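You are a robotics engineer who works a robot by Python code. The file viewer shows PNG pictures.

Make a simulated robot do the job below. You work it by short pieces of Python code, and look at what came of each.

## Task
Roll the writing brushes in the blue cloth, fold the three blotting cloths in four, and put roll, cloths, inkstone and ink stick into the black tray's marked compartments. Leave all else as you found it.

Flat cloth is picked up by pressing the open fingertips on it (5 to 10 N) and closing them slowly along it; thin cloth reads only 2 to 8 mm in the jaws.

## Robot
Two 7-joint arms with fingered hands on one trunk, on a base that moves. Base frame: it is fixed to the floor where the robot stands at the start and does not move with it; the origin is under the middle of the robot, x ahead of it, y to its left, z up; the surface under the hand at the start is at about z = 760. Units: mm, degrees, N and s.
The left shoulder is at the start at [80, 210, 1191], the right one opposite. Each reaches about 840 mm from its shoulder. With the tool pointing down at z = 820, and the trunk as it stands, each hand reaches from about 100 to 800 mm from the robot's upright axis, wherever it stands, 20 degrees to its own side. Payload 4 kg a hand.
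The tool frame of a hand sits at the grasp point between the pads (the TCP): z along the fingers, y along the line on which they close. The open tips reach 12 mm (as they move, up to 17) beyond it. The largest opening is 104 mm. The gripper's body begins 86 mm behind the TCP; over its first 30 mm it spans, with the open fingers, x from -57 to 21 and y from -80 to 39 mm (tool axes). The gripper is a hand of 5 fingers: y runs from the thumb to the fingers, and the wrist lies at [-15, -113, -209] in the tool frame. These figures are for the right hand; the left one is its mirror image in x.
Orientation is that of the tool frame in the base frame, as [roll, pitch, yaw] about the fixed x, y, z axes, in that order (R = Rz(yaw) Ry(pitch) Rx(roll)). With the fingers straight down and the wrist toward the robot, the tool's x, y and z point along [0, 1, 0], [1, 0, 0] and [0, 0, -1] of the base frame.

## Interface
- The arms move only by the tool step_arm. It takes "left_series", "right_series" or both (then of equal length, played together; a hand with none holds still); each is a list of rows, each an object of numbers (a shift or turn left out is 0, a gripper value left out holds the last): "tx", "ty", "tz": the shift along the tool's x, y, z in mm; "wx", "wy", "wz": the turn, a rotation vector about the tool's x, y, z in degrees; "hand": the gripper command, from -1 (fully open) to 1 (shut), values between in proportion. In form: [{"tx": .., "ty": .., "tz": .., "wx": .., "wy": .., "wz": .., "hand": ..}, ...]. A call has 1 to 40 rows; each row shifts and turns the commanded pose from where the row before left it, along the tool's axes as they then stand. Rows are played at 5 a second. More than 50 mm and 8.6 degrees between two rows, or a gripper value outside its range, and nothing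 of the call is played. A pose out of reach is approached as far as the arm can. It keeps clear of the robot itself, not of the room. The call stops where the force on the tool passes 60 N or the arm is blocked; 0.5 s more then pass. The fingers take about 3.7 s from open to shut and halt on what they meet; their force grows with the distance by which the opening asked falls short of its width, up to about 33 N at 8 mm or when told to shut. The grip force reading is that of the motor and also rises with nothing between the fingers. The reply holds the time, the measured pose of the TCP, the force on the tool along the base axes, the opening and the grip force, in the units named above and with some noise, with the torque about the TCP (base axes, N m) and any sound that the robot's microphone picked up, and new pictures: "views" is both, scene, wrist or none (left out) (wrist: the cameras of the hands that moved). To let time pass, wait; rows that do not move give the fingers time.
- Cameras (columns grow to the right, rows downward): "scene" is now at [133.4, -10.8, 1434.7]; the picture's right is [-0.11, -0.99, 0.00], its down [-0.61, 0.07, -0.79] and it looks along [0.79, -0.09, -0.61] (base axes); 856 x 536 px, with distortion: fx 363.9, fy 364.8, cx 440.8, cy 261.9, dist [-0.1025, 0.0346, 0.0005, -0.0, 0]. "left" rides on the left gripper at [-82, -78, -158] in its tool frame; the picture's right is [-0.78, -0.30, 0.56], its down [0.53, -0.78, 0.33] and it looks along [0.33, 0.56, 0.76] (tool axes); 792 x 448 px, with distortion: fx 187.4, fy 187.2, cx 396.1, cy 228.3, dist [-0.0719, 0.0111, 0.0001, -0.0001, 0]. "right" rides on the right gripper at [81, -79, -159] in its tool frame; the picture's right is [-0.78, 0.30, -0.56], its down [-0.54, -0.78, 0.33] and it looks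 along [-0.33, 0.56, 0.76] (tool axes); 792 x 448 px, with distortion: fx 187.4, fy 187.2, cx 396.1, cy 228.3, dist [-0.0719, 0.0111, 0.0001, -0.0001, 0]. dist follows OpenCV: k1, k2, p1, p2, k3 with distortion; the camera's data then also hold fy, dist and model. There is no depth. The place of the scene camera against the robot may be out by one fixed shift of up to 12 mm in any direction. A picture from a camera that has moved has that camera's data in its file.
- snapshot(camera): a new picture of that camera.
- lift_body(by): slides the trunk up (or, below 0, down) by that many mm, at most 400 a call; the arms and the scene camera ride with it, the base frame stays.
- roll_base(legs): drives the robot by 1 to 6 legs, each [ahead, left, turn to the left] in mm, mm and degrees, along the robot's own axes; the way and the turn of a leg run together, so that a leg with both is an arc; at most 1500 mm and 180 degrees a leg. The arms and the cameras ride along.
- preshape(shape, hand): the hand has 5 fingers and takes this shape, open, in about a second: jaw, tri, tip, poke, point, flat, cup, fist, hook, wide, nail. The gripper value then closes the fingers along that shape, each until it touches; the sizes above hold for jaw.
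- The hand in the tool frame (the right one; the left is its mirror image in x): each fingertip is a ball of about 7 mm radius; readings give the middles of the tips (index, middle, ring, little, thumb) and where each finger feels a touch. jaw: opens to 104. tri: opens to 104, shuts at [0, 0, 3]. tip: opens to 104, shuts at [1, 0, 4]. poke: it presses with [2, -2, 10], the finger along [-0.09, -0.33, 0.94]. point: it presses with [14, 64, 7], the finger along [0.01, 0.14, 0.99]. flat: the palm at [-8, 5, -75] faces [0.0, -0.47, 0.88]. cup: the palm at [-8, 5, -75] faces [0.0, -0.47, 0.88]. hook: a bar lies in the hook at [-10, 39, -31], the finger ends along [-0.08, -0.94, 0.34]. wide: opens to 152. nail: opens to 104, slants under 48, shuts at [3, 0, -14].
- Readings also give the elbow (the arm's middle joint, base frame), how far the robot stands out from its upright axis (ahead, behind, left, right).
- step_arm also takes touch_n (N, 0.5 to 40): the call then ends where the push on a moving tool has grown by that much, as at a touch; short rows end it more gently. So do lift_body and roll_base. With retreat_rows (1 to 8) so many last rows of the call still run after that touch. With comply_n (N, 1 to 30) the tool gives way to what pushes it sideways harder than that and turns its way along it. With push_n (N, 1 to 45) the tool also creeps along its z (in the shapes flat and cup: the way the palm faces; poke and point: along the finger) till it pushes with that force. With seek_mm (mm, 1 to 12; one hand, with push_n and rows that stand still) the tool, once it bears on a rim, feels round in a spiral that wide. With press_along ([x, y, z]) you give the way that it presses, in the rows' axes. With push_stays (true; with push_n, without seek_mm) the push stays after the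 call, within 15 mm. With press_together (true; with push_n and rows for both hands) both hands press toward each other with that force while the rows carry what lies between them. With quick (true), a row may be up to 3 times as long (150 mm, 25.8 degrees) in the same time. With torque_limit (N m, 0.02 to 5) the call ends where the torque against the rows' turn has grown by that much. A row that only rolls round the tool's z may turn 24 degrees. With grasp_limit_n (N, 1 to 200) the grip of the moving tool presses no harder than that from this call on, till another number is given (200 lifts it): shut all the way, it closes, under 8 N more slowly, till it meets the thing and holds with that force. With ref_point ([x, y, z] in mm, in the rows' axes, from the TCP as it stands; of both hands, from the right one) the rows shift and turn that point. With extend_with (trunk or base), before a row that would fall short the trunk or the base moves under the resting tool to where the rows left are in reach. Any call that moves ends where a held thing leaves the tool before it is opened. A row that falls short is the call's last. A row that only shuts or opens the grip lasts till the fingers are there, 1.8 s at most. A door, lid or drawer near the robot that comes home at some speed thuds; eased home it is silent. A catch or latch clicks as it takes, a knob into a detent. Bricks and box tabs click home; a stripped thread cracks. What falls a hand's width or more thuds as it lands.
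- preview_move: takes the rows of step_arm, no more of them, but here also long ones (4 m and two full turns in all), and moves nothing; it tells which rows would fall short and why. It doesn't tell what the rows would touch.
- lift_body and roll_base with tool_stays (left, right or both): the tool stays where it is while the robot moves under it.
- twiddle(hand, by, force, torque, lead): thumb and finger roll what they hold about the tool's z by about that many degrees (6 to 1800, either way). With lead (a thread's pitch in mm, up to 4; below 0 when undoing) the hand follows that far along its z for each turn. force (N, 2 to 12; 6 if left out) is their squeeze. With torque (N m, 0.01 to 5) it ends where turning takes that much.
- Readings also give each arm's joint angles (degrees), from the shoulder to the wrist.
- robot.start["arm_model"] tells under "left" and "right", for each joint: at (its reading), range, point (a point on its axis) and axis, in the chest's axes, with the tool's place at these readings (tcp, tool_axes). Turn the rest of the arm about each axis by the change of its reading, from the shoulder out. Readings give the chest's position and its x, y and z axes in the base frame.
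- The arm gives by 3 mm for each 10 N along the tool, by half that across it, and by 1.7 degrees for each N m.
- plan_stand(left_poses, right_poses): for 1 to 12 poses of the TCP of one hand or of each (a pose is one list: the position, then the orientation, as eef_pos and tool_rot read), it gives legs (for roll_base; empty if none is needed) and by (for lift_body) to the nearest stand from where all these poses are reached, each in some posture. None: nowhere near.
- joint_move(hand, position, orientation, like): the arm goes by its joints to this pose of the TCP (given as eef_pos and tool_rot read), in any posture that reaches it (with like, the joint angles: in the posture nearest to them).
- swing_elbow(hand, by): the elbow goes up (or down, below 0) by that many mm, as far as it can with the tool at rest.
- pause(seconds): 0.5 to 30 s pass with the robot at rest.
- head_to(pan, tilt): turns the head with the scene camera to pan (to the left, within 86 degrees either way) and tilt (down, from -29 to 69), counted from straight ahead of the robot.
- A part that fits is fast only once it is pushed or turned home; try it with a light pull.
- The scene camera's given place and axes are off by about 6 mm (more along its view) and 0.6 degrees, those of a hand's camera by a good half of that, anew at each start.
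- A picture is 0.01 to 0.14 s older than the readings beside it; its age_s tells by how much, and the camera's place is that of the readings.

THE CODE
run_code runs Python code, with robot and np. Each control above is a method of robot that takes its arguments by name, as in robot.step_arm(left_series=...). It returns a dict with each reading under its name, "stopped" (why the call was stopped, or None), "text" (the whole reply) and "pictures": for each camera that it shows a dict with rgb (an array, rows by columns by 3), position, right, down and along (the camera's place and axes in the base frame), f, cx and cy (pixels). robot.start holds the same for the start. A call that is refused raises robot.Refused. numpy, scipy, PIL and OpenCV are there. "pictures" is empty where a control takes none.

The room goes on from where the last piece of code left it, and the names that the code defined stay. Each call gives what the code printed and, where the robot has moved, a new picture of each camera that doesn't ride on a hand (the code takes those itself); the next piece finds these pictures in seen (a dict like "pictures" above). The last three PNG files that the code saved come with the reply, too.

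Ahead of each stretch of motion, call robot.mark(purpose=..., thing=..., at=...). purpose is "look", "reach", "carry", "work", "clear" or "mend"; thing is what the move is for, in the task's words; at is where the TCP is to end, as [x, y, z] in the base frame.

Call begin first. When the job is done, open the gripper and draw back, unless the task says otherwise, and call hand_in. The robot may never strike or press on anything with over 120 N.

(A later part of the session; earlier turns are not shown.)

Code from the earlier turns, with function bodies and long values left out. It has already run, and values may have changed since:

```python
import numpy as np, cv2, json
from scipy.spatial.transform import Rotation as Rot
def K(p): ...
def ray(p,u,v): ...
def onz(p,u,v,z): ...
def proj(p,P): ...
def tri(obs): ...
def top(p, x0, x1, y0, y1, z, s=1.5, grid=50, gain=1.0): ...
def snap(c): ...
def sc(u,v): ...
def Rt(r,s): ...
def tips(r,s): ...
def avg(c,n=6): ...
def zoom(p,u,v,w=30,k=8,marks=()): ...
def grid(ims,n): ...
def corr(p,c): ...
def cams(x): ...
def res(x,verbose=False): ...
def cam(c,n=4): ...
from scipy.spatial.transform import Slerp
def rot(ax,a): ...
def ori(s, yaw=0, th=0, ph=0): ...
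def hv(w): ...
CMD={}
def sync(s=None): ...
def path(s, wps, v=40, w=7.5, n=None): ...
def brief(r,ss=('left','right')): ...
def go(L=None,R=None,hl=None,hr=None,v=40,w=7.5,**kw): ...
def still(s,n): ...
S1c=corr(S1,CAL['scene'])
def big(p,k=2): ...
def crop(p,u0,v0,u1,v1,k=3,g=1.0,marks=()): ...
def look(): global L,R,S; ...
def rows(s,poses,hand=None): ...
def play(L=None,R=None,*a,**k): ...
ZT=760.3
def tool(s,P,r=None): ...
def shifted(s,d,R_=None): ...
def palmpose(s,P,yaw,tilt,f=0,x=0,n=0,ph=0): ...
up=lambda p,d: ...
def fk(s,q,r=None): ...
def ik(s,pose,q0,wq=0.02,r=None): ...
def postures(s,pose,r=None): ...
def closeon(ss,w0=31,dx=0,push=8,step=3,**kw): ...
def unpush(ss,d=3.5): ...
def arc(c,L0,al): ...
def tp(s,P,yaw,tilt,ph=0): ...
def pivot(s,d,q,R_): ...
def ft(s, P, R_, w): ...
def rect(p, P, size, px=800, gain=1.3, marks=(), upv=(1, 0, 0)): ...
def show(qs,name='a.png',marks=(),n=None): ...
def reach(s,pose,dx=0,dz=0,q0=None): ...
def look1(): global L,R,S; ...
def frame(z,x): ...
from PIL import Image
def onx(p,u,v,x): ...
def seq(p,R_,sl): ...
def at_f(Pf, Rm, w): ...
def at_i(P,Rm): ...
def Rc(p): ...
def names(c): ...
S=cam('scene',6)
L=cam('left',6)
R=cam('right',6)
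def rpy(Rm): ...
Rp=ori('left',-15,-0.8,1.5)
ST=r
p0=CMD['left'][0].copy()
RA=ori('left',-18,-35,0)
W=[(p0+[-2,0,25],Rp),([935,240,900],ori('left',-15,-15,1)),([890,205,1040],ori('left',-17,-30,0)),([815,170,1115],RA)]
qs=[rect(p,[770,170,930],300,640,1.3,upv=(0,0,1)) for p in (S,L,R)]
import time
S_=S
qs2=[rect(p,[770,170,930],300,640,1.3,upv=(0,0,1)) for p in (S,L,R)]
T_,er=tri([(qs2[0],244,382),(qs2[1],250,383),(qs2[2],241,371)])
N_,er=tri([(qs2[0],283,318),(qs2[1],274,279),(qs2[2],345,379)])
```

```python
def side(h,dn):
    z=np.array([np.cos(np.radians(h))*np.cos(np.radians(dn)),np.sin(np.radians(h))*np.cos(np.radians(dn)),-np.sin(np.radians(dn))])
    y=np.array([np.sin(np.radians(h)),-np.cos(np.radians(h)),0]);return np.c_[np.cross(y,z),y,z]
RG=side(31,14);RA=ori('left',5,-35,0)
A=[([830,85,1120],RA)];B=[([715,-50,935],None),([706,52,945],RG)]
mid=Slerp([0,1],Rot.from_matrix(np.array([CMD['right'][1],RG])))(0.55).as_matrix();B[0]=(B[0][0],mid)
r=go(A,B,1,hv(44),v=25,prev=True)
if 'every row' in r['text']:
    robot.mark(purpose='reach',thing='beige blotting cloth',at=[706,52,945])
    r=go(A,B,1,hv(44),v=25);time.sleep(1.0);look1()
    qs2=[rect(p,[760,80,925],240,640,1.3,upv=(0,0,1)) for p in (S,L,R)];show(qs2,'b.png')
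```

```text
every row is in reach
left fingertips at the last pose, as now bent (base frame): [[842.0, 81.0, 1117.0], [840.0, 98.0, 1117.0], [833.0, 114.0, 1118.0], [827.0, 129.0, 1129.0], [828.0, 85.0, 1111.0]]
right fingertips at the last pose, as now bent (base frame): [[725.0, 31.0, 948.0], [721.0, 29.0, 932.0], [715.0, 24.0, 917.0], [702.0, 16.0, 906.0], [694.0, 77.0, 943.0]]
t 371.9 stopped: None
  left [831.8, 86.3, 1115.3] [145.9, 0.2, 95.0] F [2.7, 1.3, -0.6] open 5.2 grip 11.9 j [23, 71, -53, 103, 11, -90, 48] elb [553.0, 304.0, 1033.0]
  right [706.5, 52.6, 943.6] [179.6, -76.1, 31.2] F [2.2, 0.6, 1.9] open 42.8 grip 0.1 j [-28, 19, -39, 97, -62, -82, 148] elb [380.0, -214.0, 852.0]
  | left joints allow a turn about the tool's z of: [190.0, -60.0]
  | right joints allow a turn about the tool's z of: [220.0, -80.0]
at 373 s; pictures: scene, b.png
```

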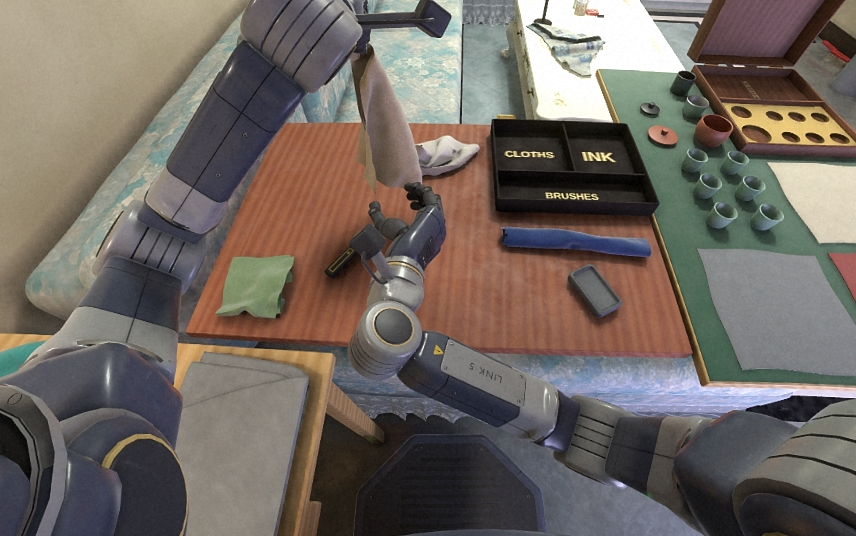

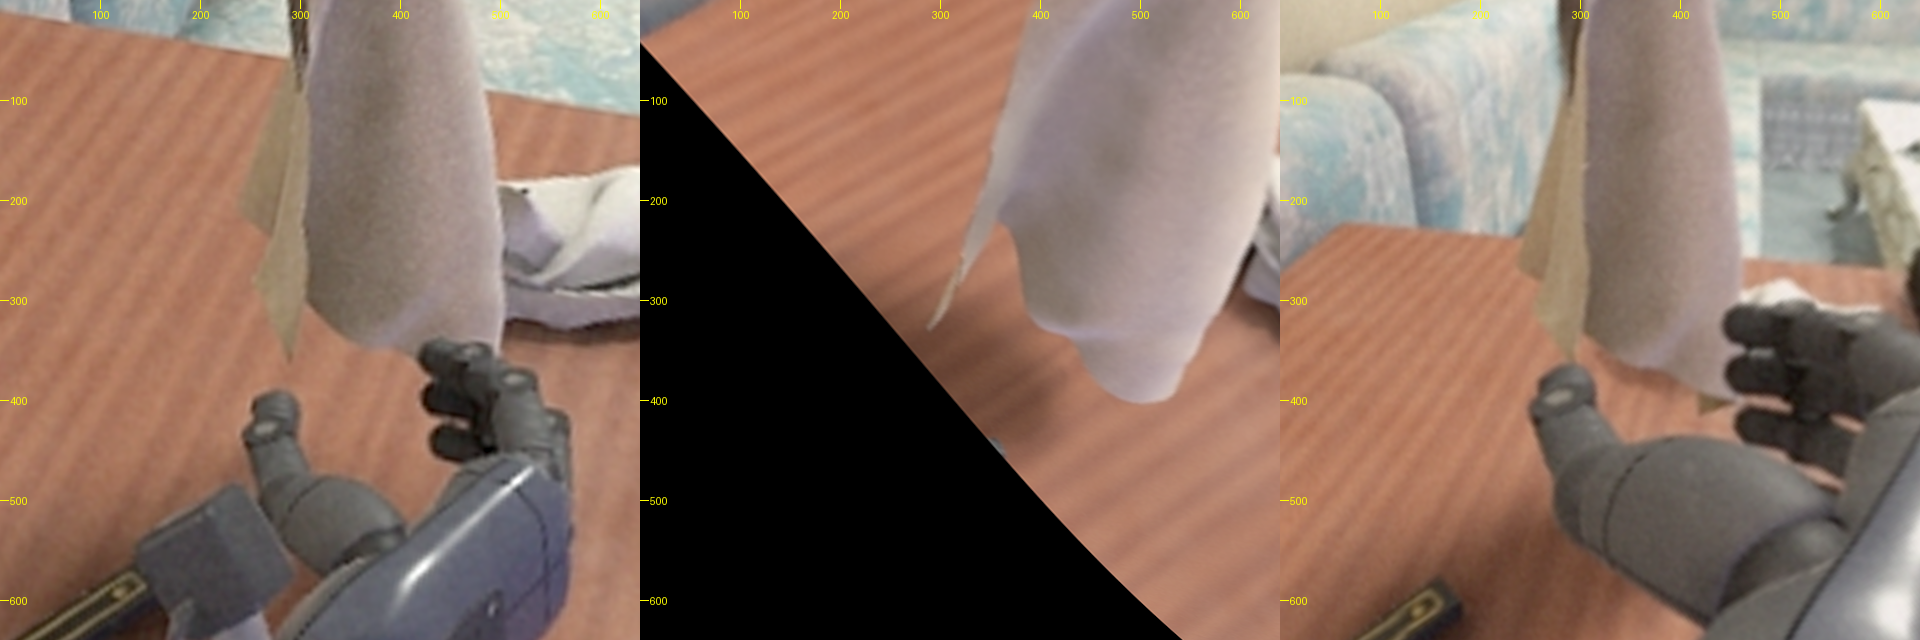

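```python
T_,er=tri([(qs2[0],290,364),(qs2[1],288,332),(qs2[2],291,362)]);print('tip',T_,er)
N_,er=tri([(qs2[0],253,280),(qs2[1],360,222),(qs2[2],255,305)]);print('notch',N_,er)
look1()
qs2=[rect(p,T_+[10,5,15],140,640,1.3,upv=(0,0,1)) for p in (S,L,R)]
Pg=T_+RG[:,2]*20+RG[:,0]*19
show(qs2,'b.png',marks=[T_,N_,Pg]);print(Pg)
```

```text
tip [750.93271358  89.20394242 909.63936818] [1.1, 0.5, 1.1]
notch [810.90221981 117.02924962 894.48658809] [3.3, 3.4, 2.6]
[771.50681218 101.56610804 923.23654907]
at 373 s; pictures: b.png
```

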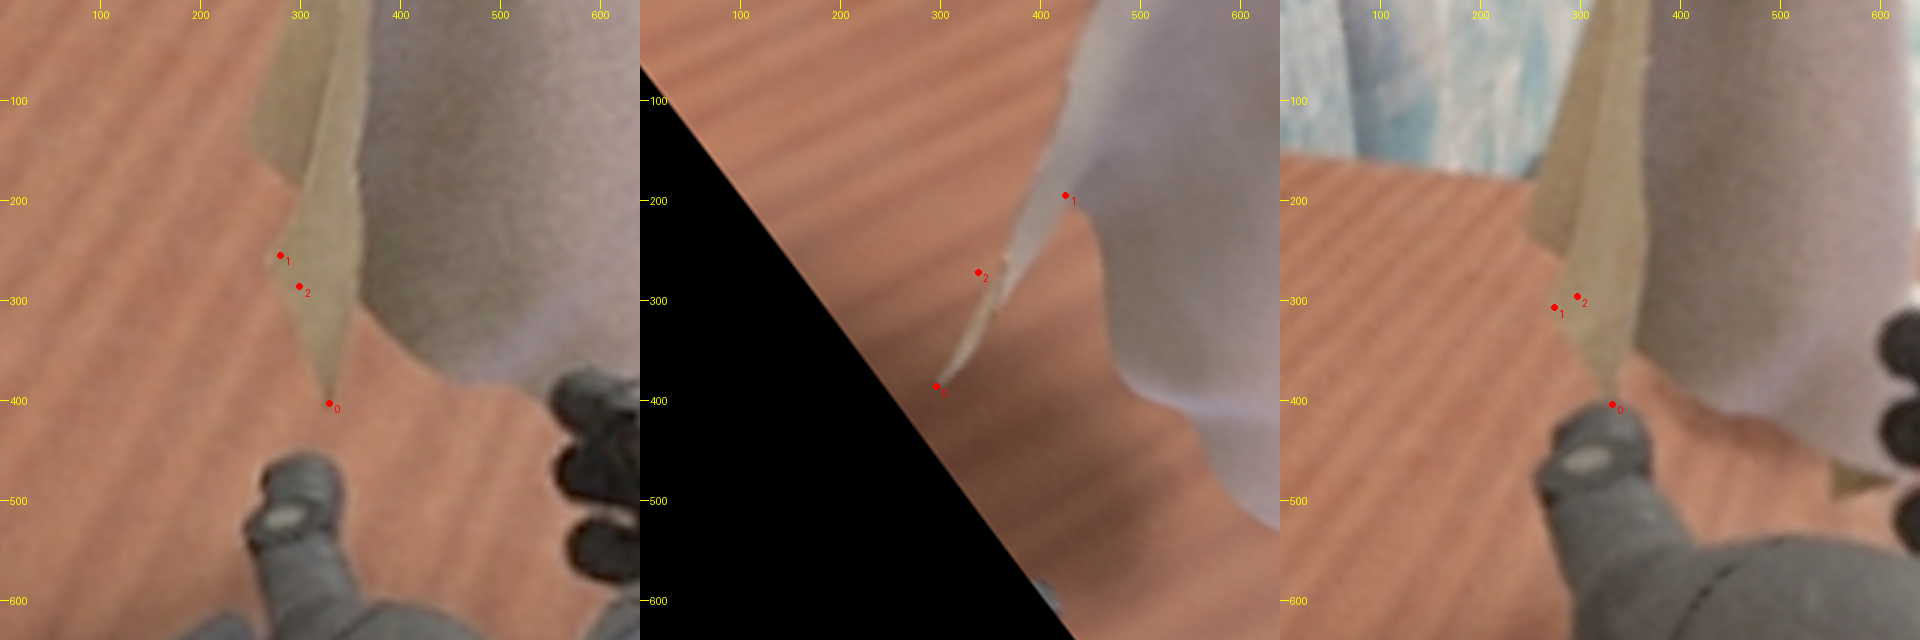

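```python
Pg=np.array([772.5,97,923.5])
robot.mark(purpose='reach',thing='beige blotting cloth',at=Pg.round().tolist())
r=go(None,[(Pg-RG[:,2]*42,RG),(Pg,RG)],None,hv(30),v=16)
r=play(None,still('right',8),None,[hv(w) for w in (24,18,12,6,0)]+[1,1,1]);look1()
qs2=[rect(p,Pg,140,640,1.3,upv=(0,0,1)) for p in (S,L,R)];show(qs2,'b.png')
```

```text
t 374.7 stopped: None
  right [773.2, 96.6, 922.2] [179.2, -76.1, 31.6] F [1.0, 4.4, 1.6] open 30.2 grip 0.0 j [-30, 31, -36, 78, -58, -77, 156] elb [427.0, -181.0, 875.0]
  | right joints allow a turn about the tool's z of: [220.0, -230.0]
t 378.6 stopped: None
  right [772.8, 96.2, 922.2] [179.6, -76.1, 31.2] F [0.9, 4.4, 1.5] open 0.0 grip 12.1 j [-30, 31, -36, 78, -58, -77, 156] elb [427.0, -181.0, 875.0]
  | left_mean force: [2.73, 1.39, -0.54]
  | right_mean force: [0.88, 4.39, 1.53]
  | right joints allow a turn about the tool's z of: [220.0, -230.0]
at 379 s; pictures: scene, b.png
```

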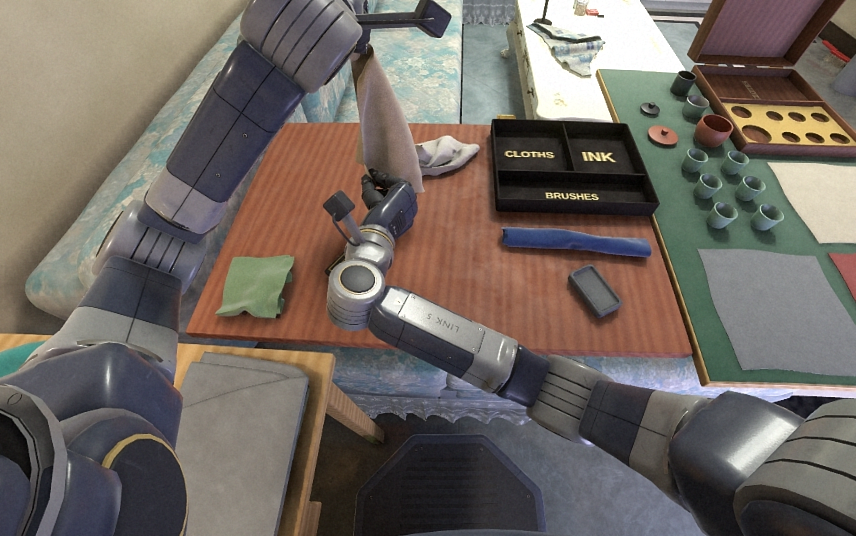

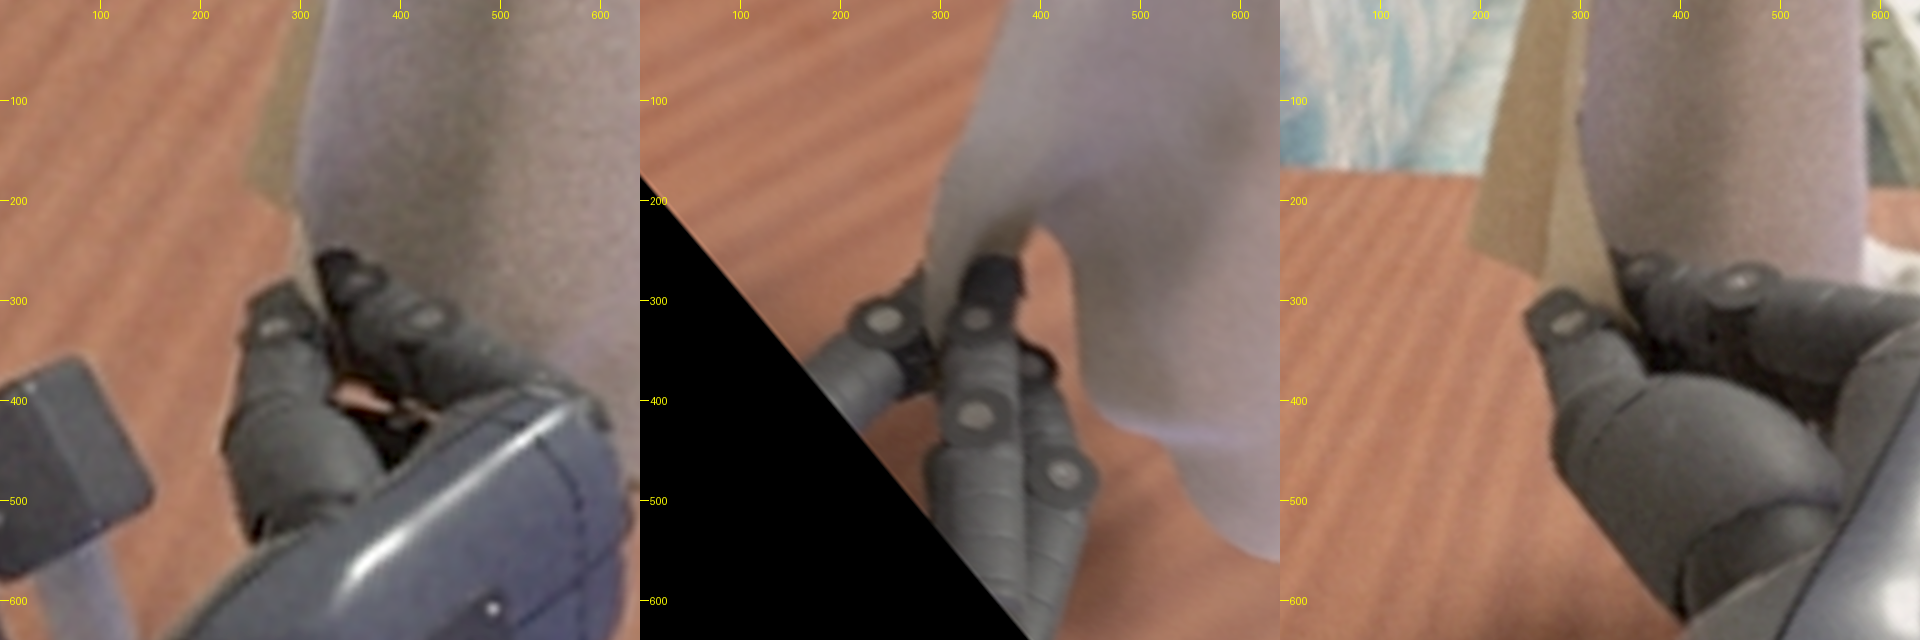

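```python
def pair(c,z,hdg,sp,th,toe=8,ph=5,dzr=0):
    h_=np.radians(hdg);l_=np.array([-np.sin(h_),np.cos(h_),0]);c=np.array([c[0],c[1],z],float)
    return (c+l_*sp/2,ori('left',hdg-toe,th,ph)),(c-l_*sp/2+[0,0,dzr],ori('right',hdg+toe,th,ph))
def swing(pl1,pr1,n=16,dip=12):
    pl0,Rl0=CMD['left'];pr0,Rr0=CMD['right'];d0=pr0-pl0;d1=pr1[0]-pl1[0]
    u_=np.arange(1,n+1)/n;u_=0.5*u_+0.5*(3*u_*u_-2*u_**3)
    sl_=Slerp([0,1],Rot.from_matrix(np.array([Rl0,pl1[1]])));sr_=Slerp([0,1],Rot.from_matrix(np.array([Rr0,pr1[1]])))
    PL=[];PR=[]
    for t in u_:
        p=pl0+(pl1[0]-pl0)*t**1.4
        d=d0*(1-t)+d1*t;d=d/np.linalg.norm(d)*(np.linalg.norm(d0)*(1-t)+np.linalg.norm(d1)*t-dip*np.sin(np.pi*t))
        PL.append((p,sl_(t).as_matrix()));PR.append((p+d,sr_(t).as_matrix()))
    print('cam gap',min(np.linalg.norm(a+Ra@np.array([-82,-78,-158])-b-Rb@np.array([81,-79,-159])) for (a,Ra),(b,Rb) in zip(PL,PR)).round())
    return PL,PR
a1,b1=pair((718,55),1032,-10,203,-25)
PL,PR=swing(a1,b1)
r=play(PL,PR,prev=True)
if 'every row' in r['text']:
    robot.mark(purpose='work',thing='beige blotting cloth',at=b1[0].round().tolist())
    r=play(PL,PR);time.sleep(0.8);look1()
    P=[725,55,920]
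    qs=[rect(S,P,420,640,1.4),rect(L,P,420,640,1.4,upv=(0,0,1)),rect(R,P,420,640,1.4,upv=(0,0,1))];show(qs)
```

```text
cam gap 101.0
every row is in reach
left fingertips at the last pose, as now bent (base frame): [[744.0, 147.0, 1029.0], [749.0, 163.0, 1028.0], [750.0, 180.0, 1028.0], [753.0, 197.0, 1038.0], [733.0, 156.0, 1025.0]]
right fingertips at the last pose, as now bent (base frame): [[705.0, -37.0, 1029.0], [703.0, -56.0, 1026.0], [700.0, -73.0, 1027.0], [696.0, -88.0, 1039.0], [696.0, -44.0, 1024.0]]
t 383.1 stopped: None
  left [736.0, 156.3, 1028.4] [155.4, 5.1, 70.1] F [2.0, 0.6, -0.2] open 5.2 grip 12.0 j [55, 50, -49, 119, 50, -78, 14] elb [416.0, 368.0, 939.0]
  right [700.2, -45.4, 1030.0] [155.1, -4.4, 90.1] F [0.1, -0.1, 1.1] open 0.0 grip 12.2 j [-9, 43, -36, 120, -16, -106, 38] elb [492.0, -223.0, 911.0]
  | left joints allow a turn about the tool's z of: [200.0, -60.0]
  | right joints allow a turn about the tool's z of: [150.0, -250.0]
at 384 s; pictures: scene, a.png
```

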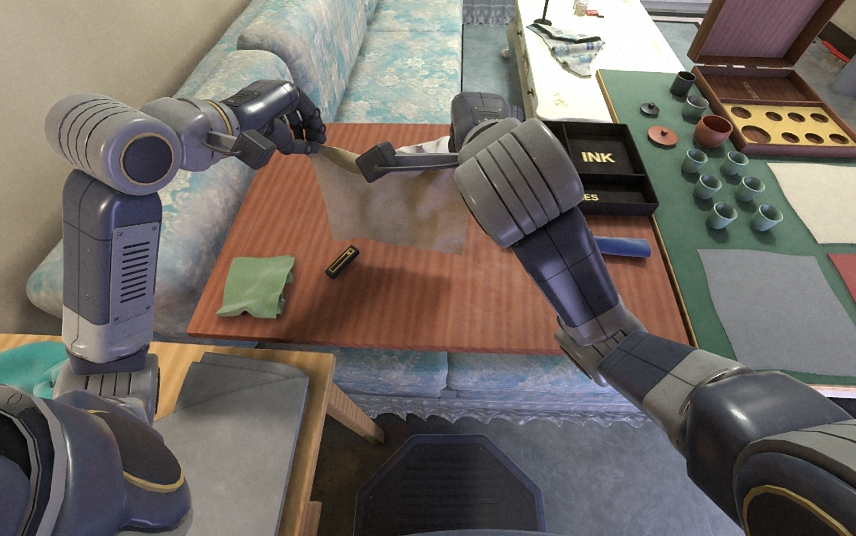

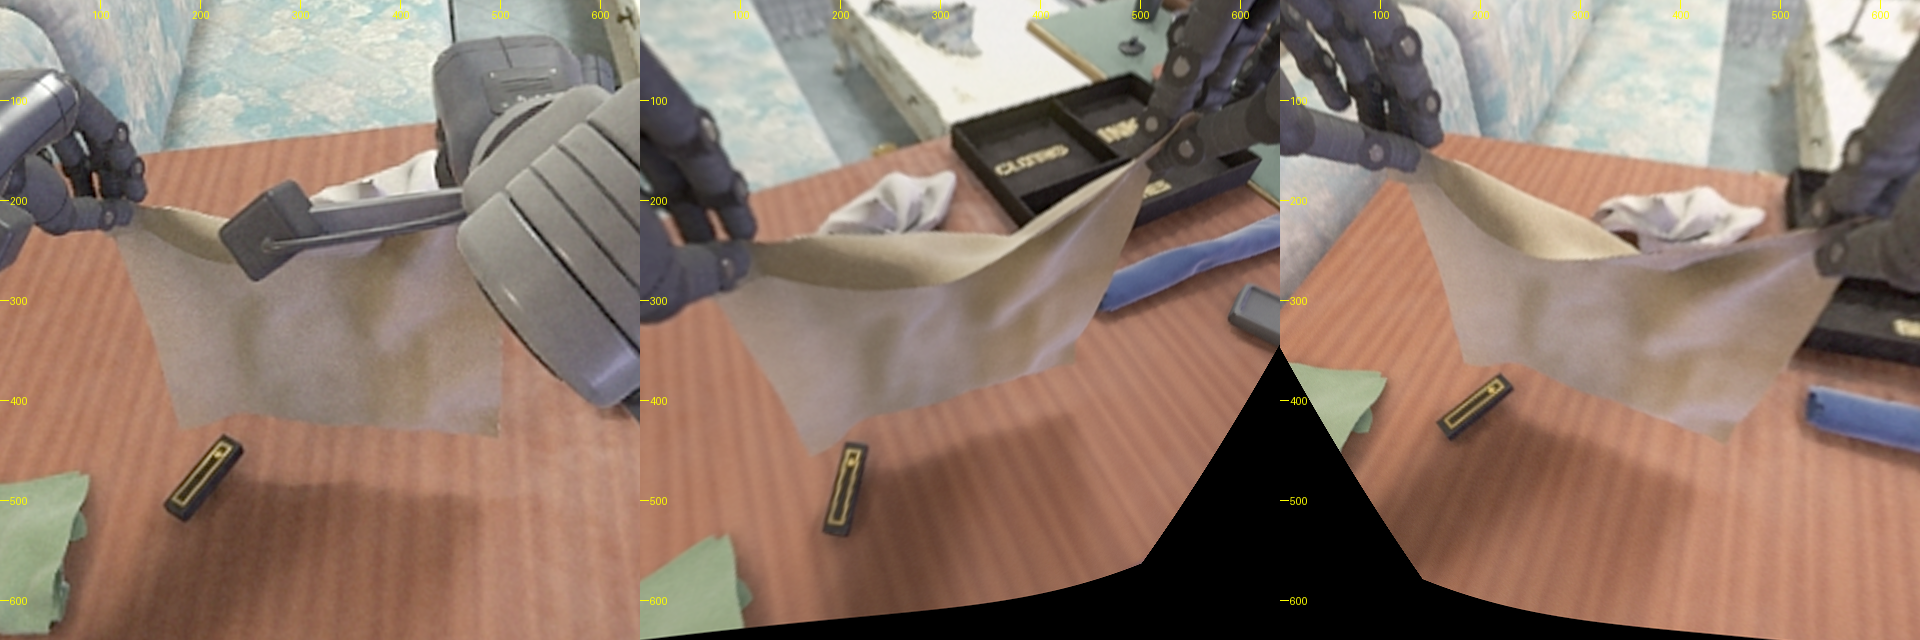

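```python
BL,er=tri([(qs[0],182,432),(qs[1],172,457),(qs[2],185,367)]);print(BL,er)
BR,er=tri([(qs[0],497,438),(qs[1],437,360),(qs[2],447,442)]);print(BR,er,np.linalg.norm(BL-BR))
look()
pl=np.array(ST['left_eef_pos']);pr=np.array(ST['right_eef_pos'])
q3=[rect(p,pl,110,600,1.7,upv=(0,0,1)) for p in (S,L,R)]+[rect(p,pr,110,600,1.7,upv=(0,0,1)) for p in (S,L,R)]
show(q3,n=3)
```

```text
[742.1352034  187.52524636 789.68591468] [0.8, 1.5, 0.8]
[701.19526065 -55.08880358 803.71770463] [2.9, 1.9, 1.8] 246.44380144668116
at 384 s; pictures: a.png
```

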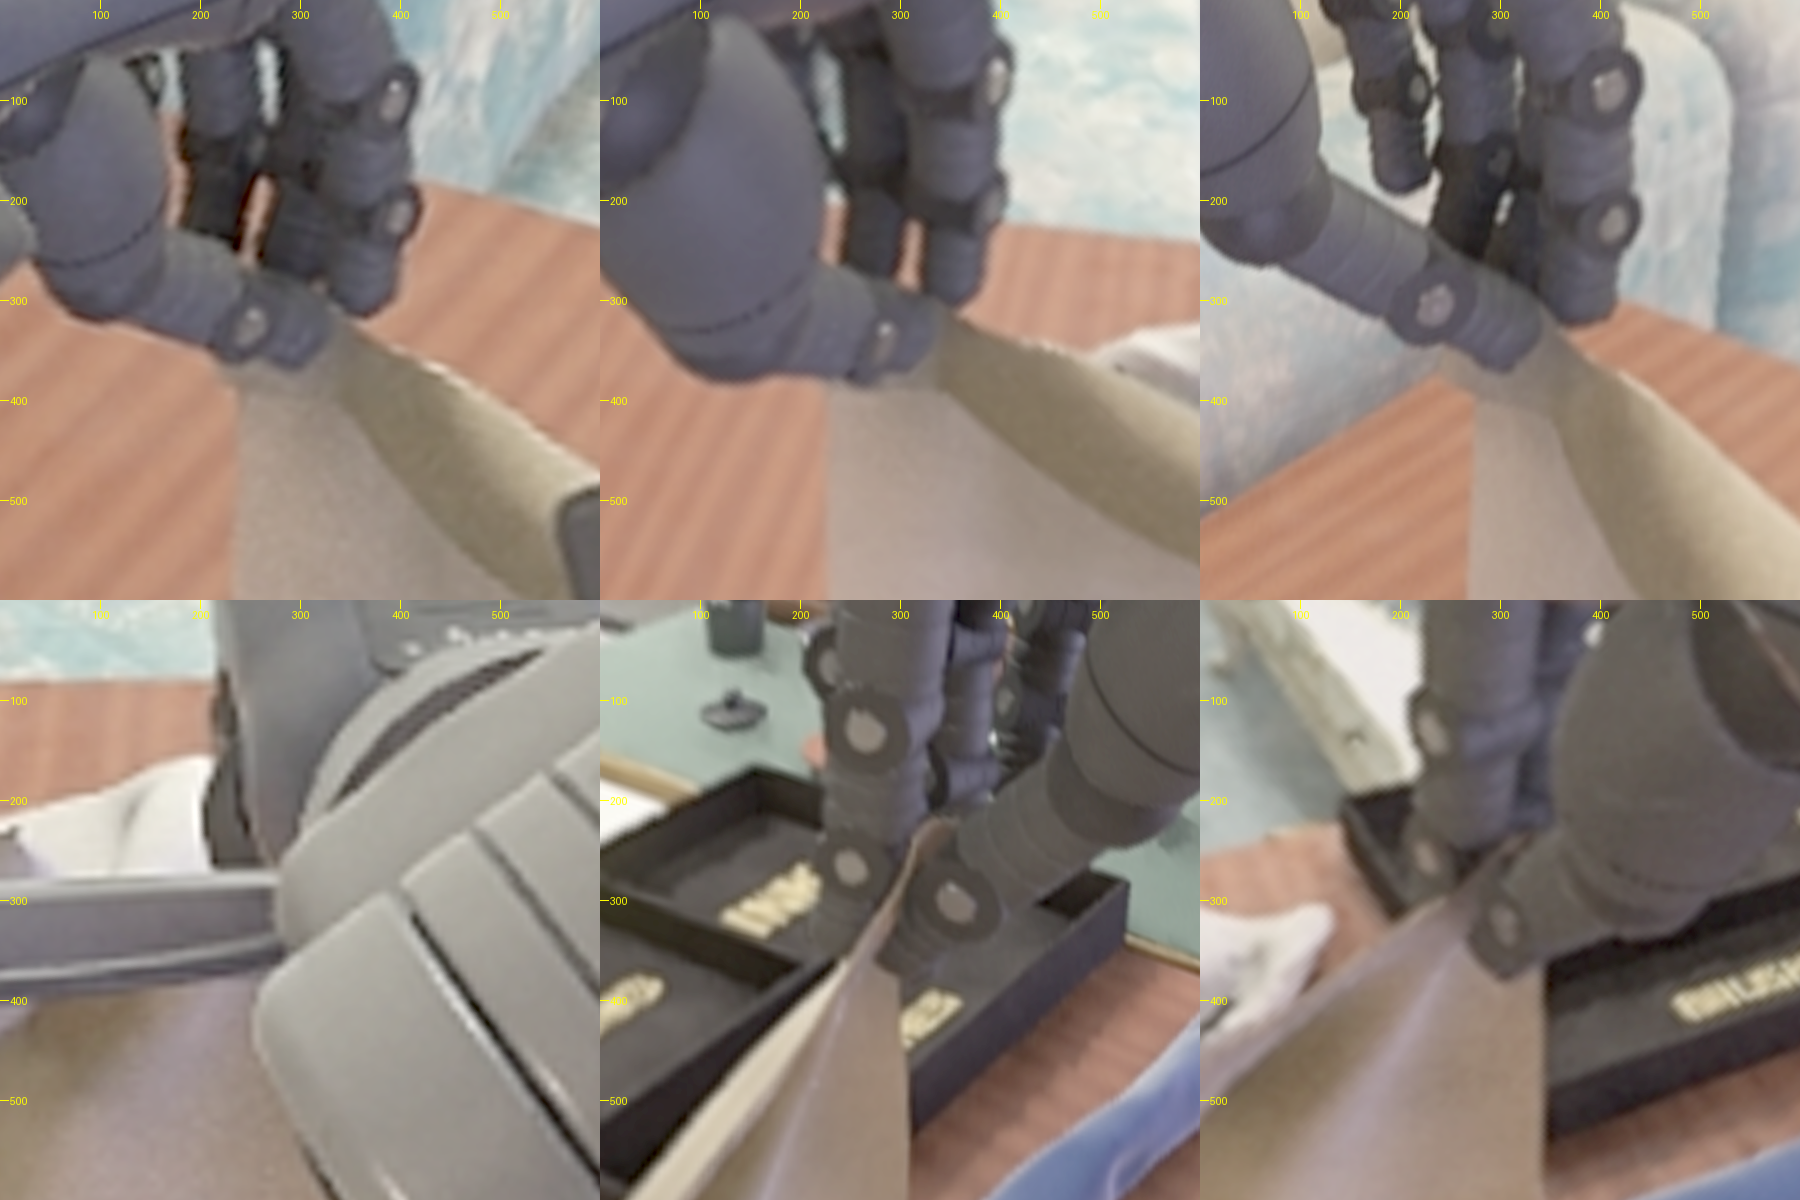

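```python
Wp=[pair((765,47),1002,-10,212,-27),pair((825,36),962,-10,215,-31),pair((882,26),915,-10,216,-35),pair((922,19),872,-10,216,-35)]
robot.mark(purpose='work',thing='beige blotting cloth',at=Wp[-1][1][0].round().tolist())
r=go([w[0] for w in Wp],[w[1] for w in Wp],v=24);look()
grid([top(p,720,980,-140,210,ZT+2,1.9,gain=1.3) for p in (S,L,R)],3).save('a.png')
show([rect(p,[880,25,810],360,600,1.5) for p in (S,L,R)],'b.png')
```

```text
t 386.8 stopped: None
  left [939.7, 126.4, 865.7] [145.5, 4.1, 69.2] F [1.1, 0.5, 0.6] open 5.2 grip 12.3 j [34, 46, -54, 67, 52, -26, -13] elb [463.0, 309.0, 924.0]
  right [903.8, -88.1, 870.4] [145.0, -4.2, 91.1] F [1.5, 1.3, 1.0] open 0.0 grip 11.9 j [5, 32, -35, 79, -22, -43, 46] elb [446.0, -265.0, 879.0]
  | left joints allow a turn about the tool's z of: [0.0, -160.0]
  | right joints allow a turn about the tool's z of: [150.0, -200.0]
at 387 s; pictures: scene, a.png, b.png
```

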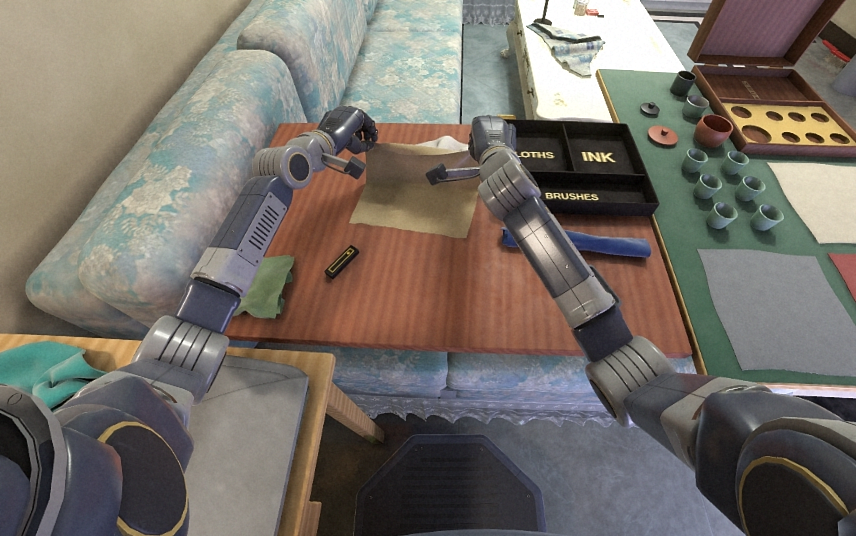

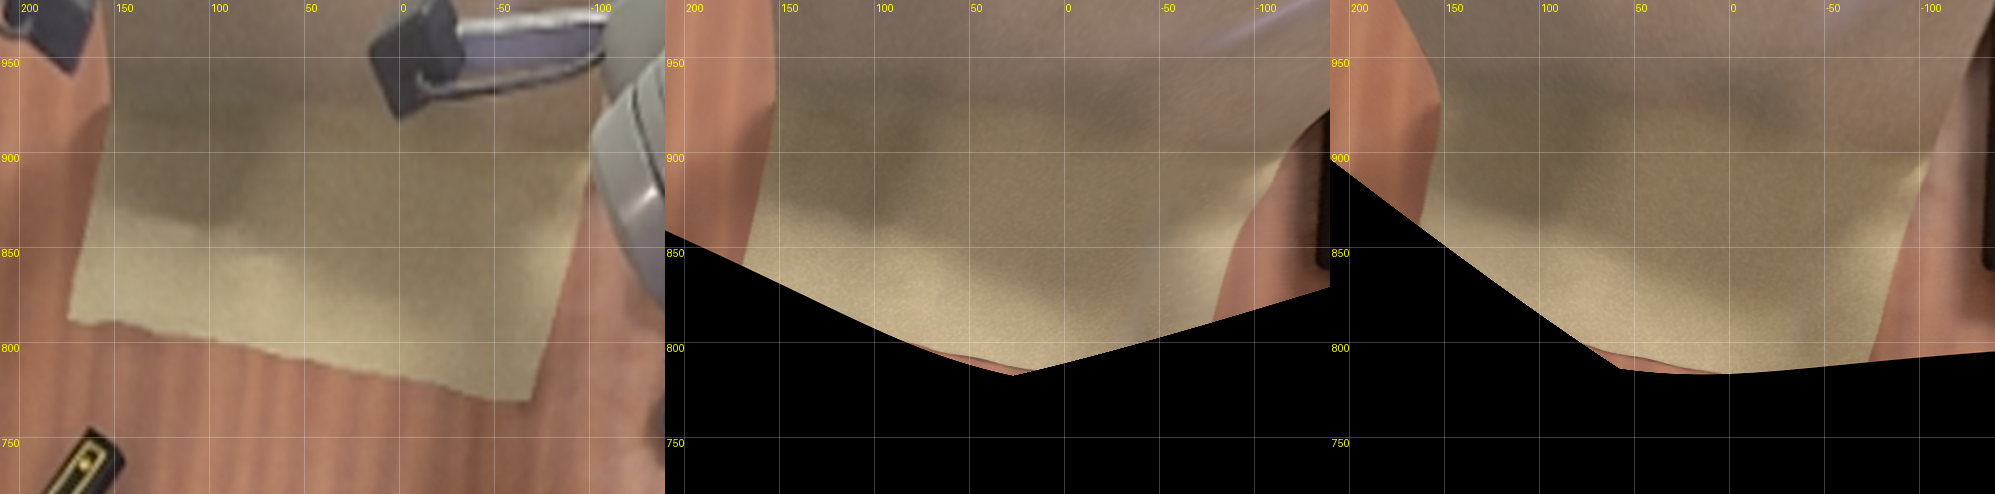

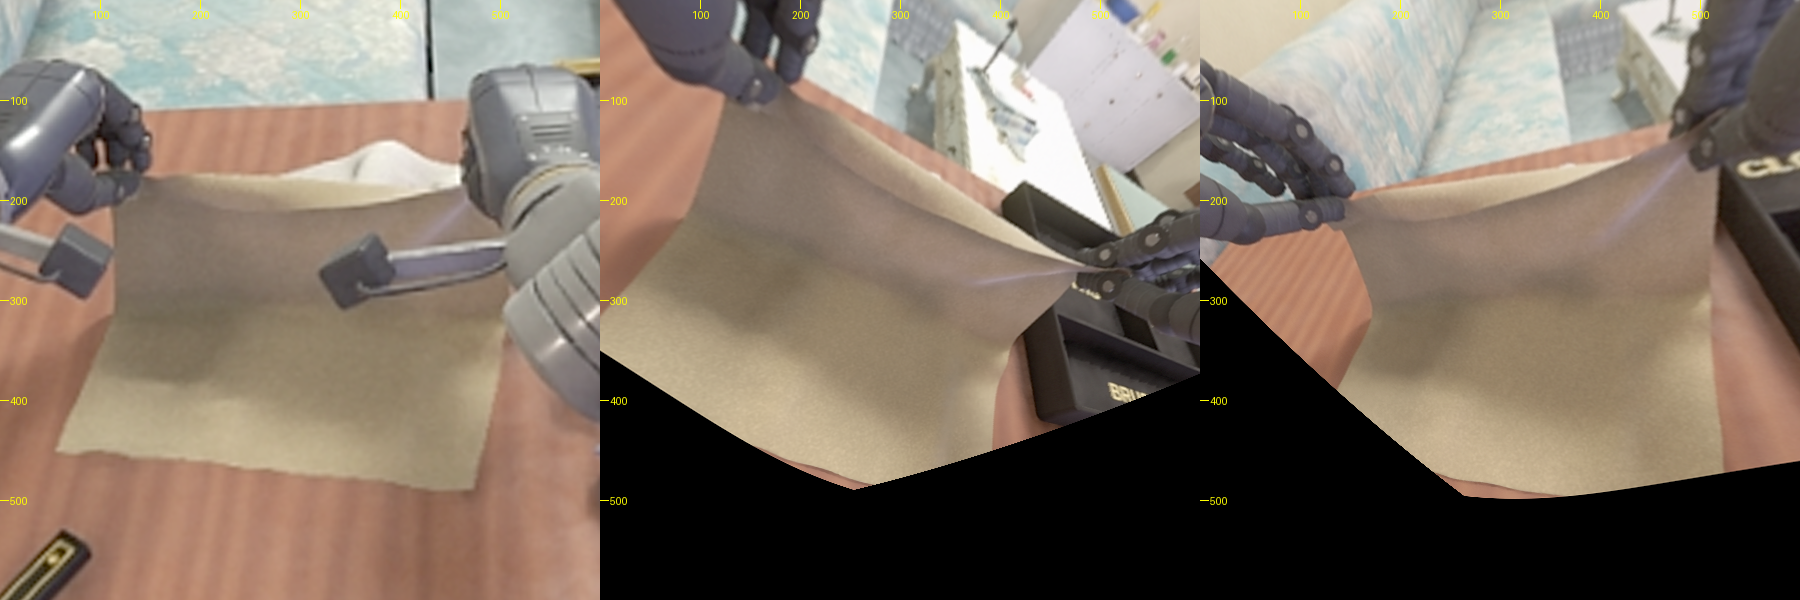

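```python
sync()
RL3=ori('left',-17,-35,4);RR3=ori('right',-4,-35,4)
robot.mark(purpose='work',thing='beige blotting cloth',at=[799,-60,781])
A=[([902,138,857],RL3),([860,147,828],RL3),([832,153,782],RL3)]
B=[([868,-76,859],RR3),([827,-66,829],RR3),([799,-60,782],RR3)]
r=play(path('left',A,n=12),path('right',B,n=12));look()
grid([top(p,720,980,-140,210,ZT+4,1.9,gain=1.3) for p in (S,L,R)],3).save('a.png')
show([rect(p,[830,45,780],330,600,1.5) for p in (S,L,R)],'b.png')
```

```text
t 390.4 stopped: None
  left [832.3, 152.1, 783.4] [145.1, 3.3, 70.5] F [1.6, 2.3, 1.0] open 5.2 grip 11.8 j [61, 24, -69, 83, 56, -24, -32] elb [340.0, 288.0, 864.0]
  right [798.3, -59.5, 782.1] [144.8, -2.9, 88.2] F [0.7, 0.7, 2.5] open 0.0 grip 11.9 j [0, 11, -36, 85, -51, -43, 66] elb [345.0, -252.0, 845.0]
  | left joints allow a turn about the tool's z of: [180.0, -230.0]
  | right joints allow a turn about the tool's z of: [140.0, -20.0]
  | the left forearm leant on something, up to 42 N
at 390 s; pictures: scene, a.png, b.png
```

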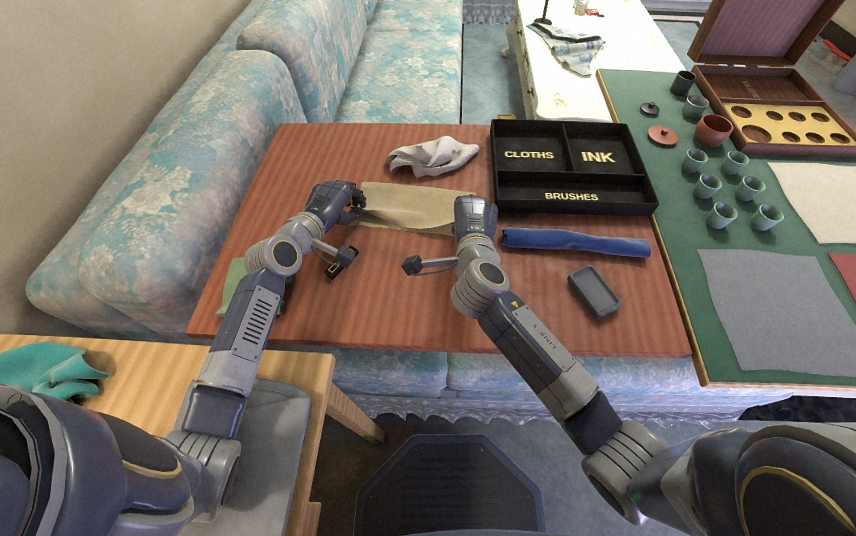

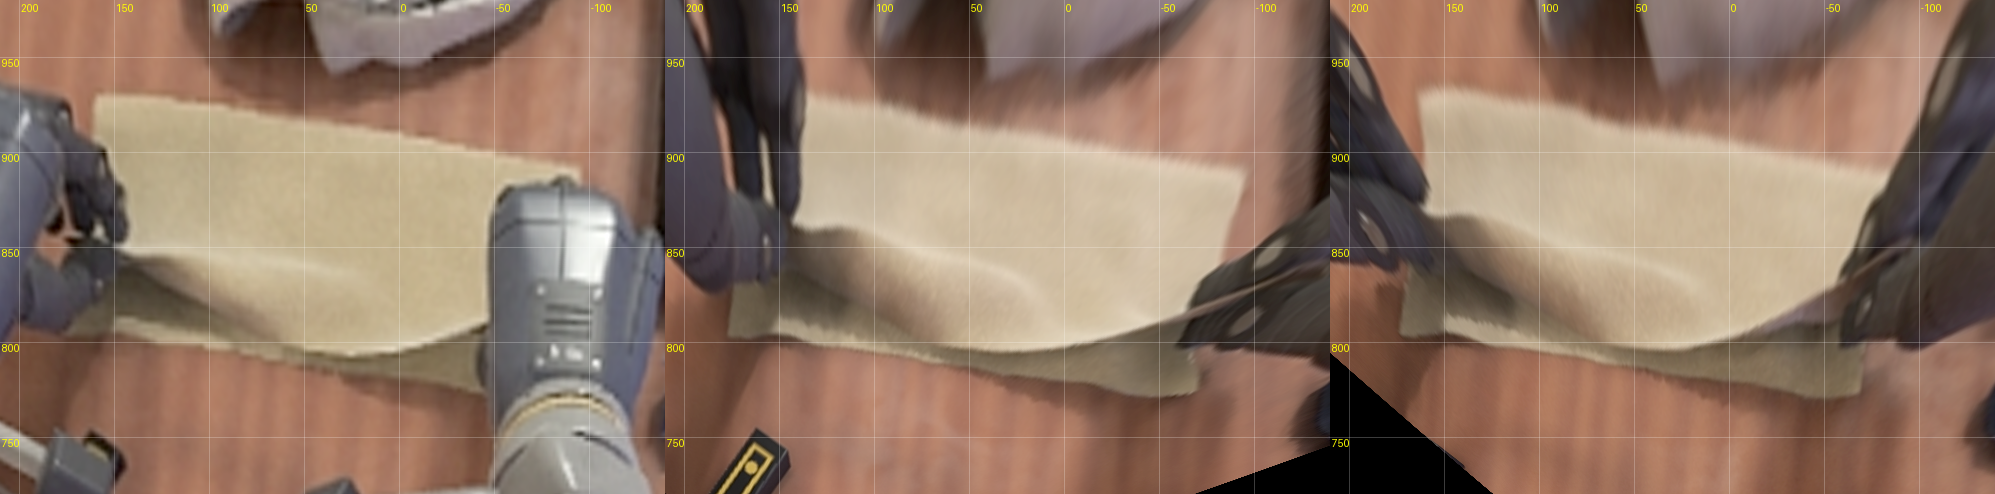

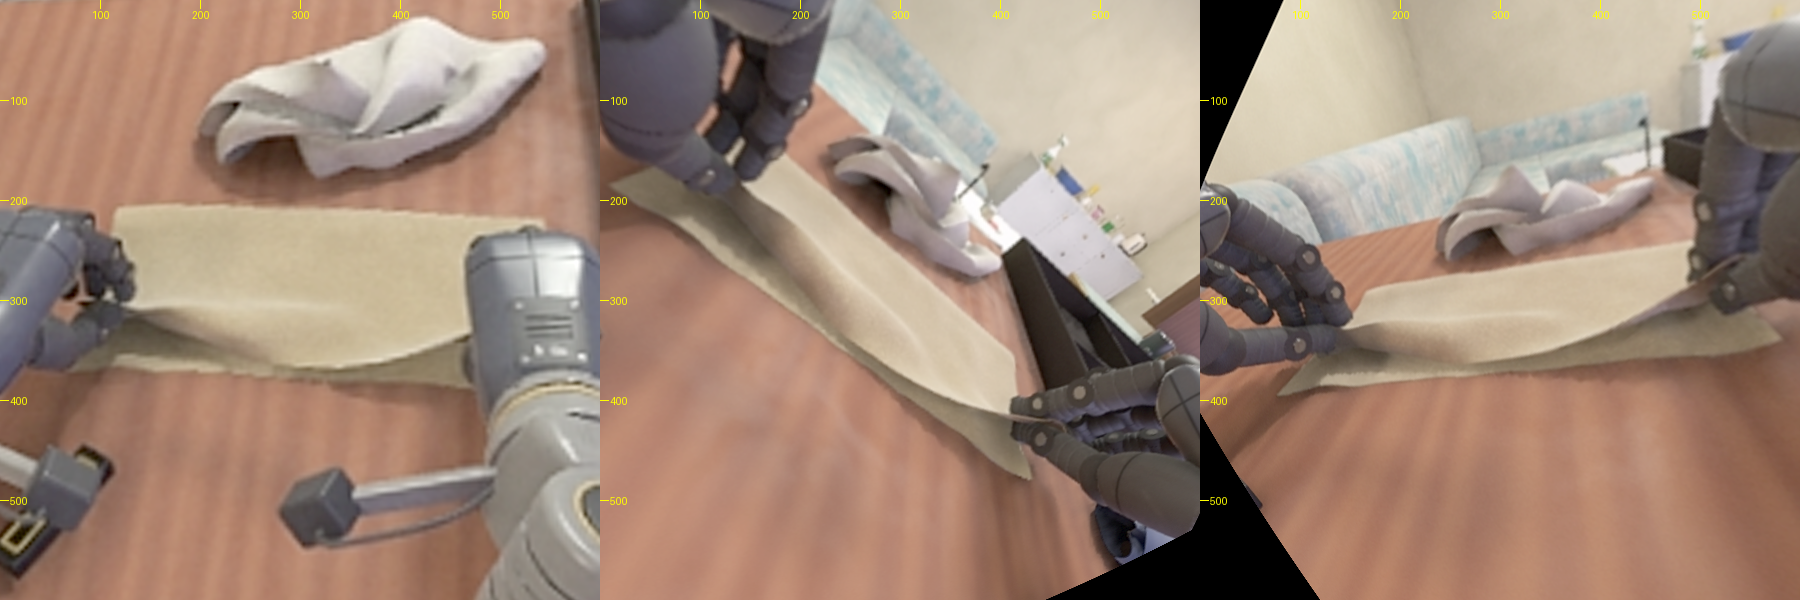

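```python
print(ST['text'])
grid([top(p,150,600,100,500,772,1.7,gain=1.1) for p in (S1c,S_,S)],3).save('a.png')
Image.fromarray(L['rgb']).save('b.png');Image.fromarray(R['rgb']).save('c.png')
```

```text
t: 390.4
left_eef_pos: [832.3, 152.1, 783.4]
left_tool_rot: [145.1, 3.3, 70.5]
left_wrist_force: [1.6, 2.3, 1.0]
left_moment: [-0.07, 0.17, -0.33]
left_opening: 5.2
left_gripper_force: 11.8
left_shape: jaw
left_fingertips: [[-6.7, 10.1, 4.3], [10.7, 9.1, 3.2], [26.0, 5.4, 0.3], [42.6, 7.3, -12.1], [-0.9, -3.9, 0.9]]
left_joint angles: [61.3, 23.5, -69.3, 82.9, 55.8, -23.6, -32.5]
left_elbow: [340.0, 288.0, 864.0]
right_eef_pos: [798.3, -59.5, 782.1]
right_tool_rot: [144.8, -2.9, 88.2]
right_wrist_force: [0.7, 0.7, 2.5]
right_moment: [-0.07, 0.41, 0.01]
right_opening: 0.0
right_gripper_force: 11.9
right_shape: jaw
right_fingertips: [[8.1, 1.8, 3.8], [-12.0, 1.1, 4.8], [-27.7, -1.8, 1.3], [-42.0, 0.7, -12.0], [-1.1, -5.2, 4.7]]
right_joint angles: [-0.3, 11.3, -36.5, 85.4, -51.4, -43.2, 65.8]
right_elbow: [345.0, -252.0, 845.0]
left joints allow a turn about the tool's z of: [180.0, -230.0]
right joints allow a turn about the tool's z of: [140.0, -20.0]
the left forearm leant on something, up to 42 N
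trunk travel left (down, up): [-517.0, 323.0]
robot x, y, heading: [220.7, -31.0, -0.0]
stands out: [640.0, 270.0, 380.0, 290.0]
chest position: [225.3, -31.4, 1142.2]
chest axes: [[1.0, -0.0008, -0.0033], [0.0008, 1.0, 0.0008], [0.0033, -0.0008, 1.0]]
head pan, tilt: [0.0, 56.9]
at 390 s; pictures: b.png, c.png
```

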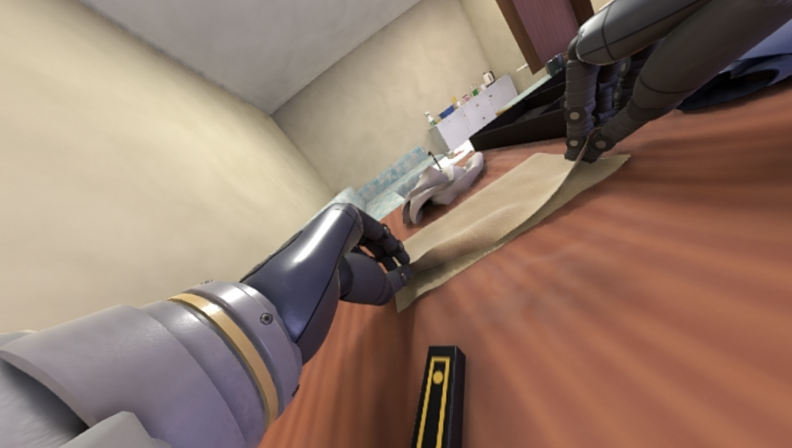

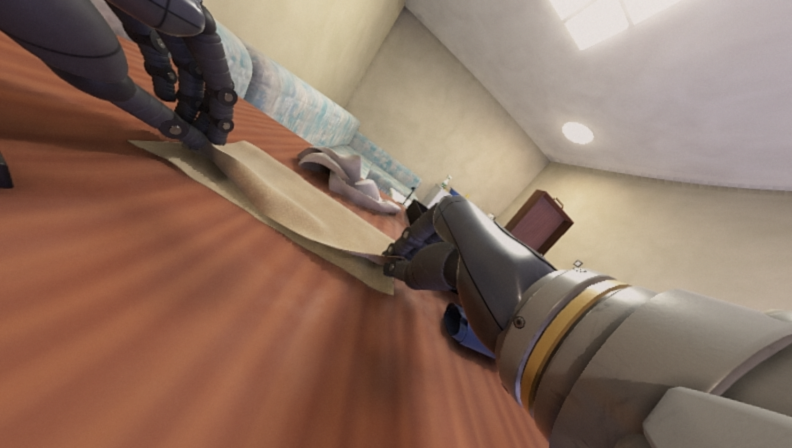

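```python
grid([top(p,150,600,100,500,780,1.6,gain=1.1) for p in (S1c,S_,S)],3).save('d.png')
```

```text
at 390 s; pictures: d.png
```

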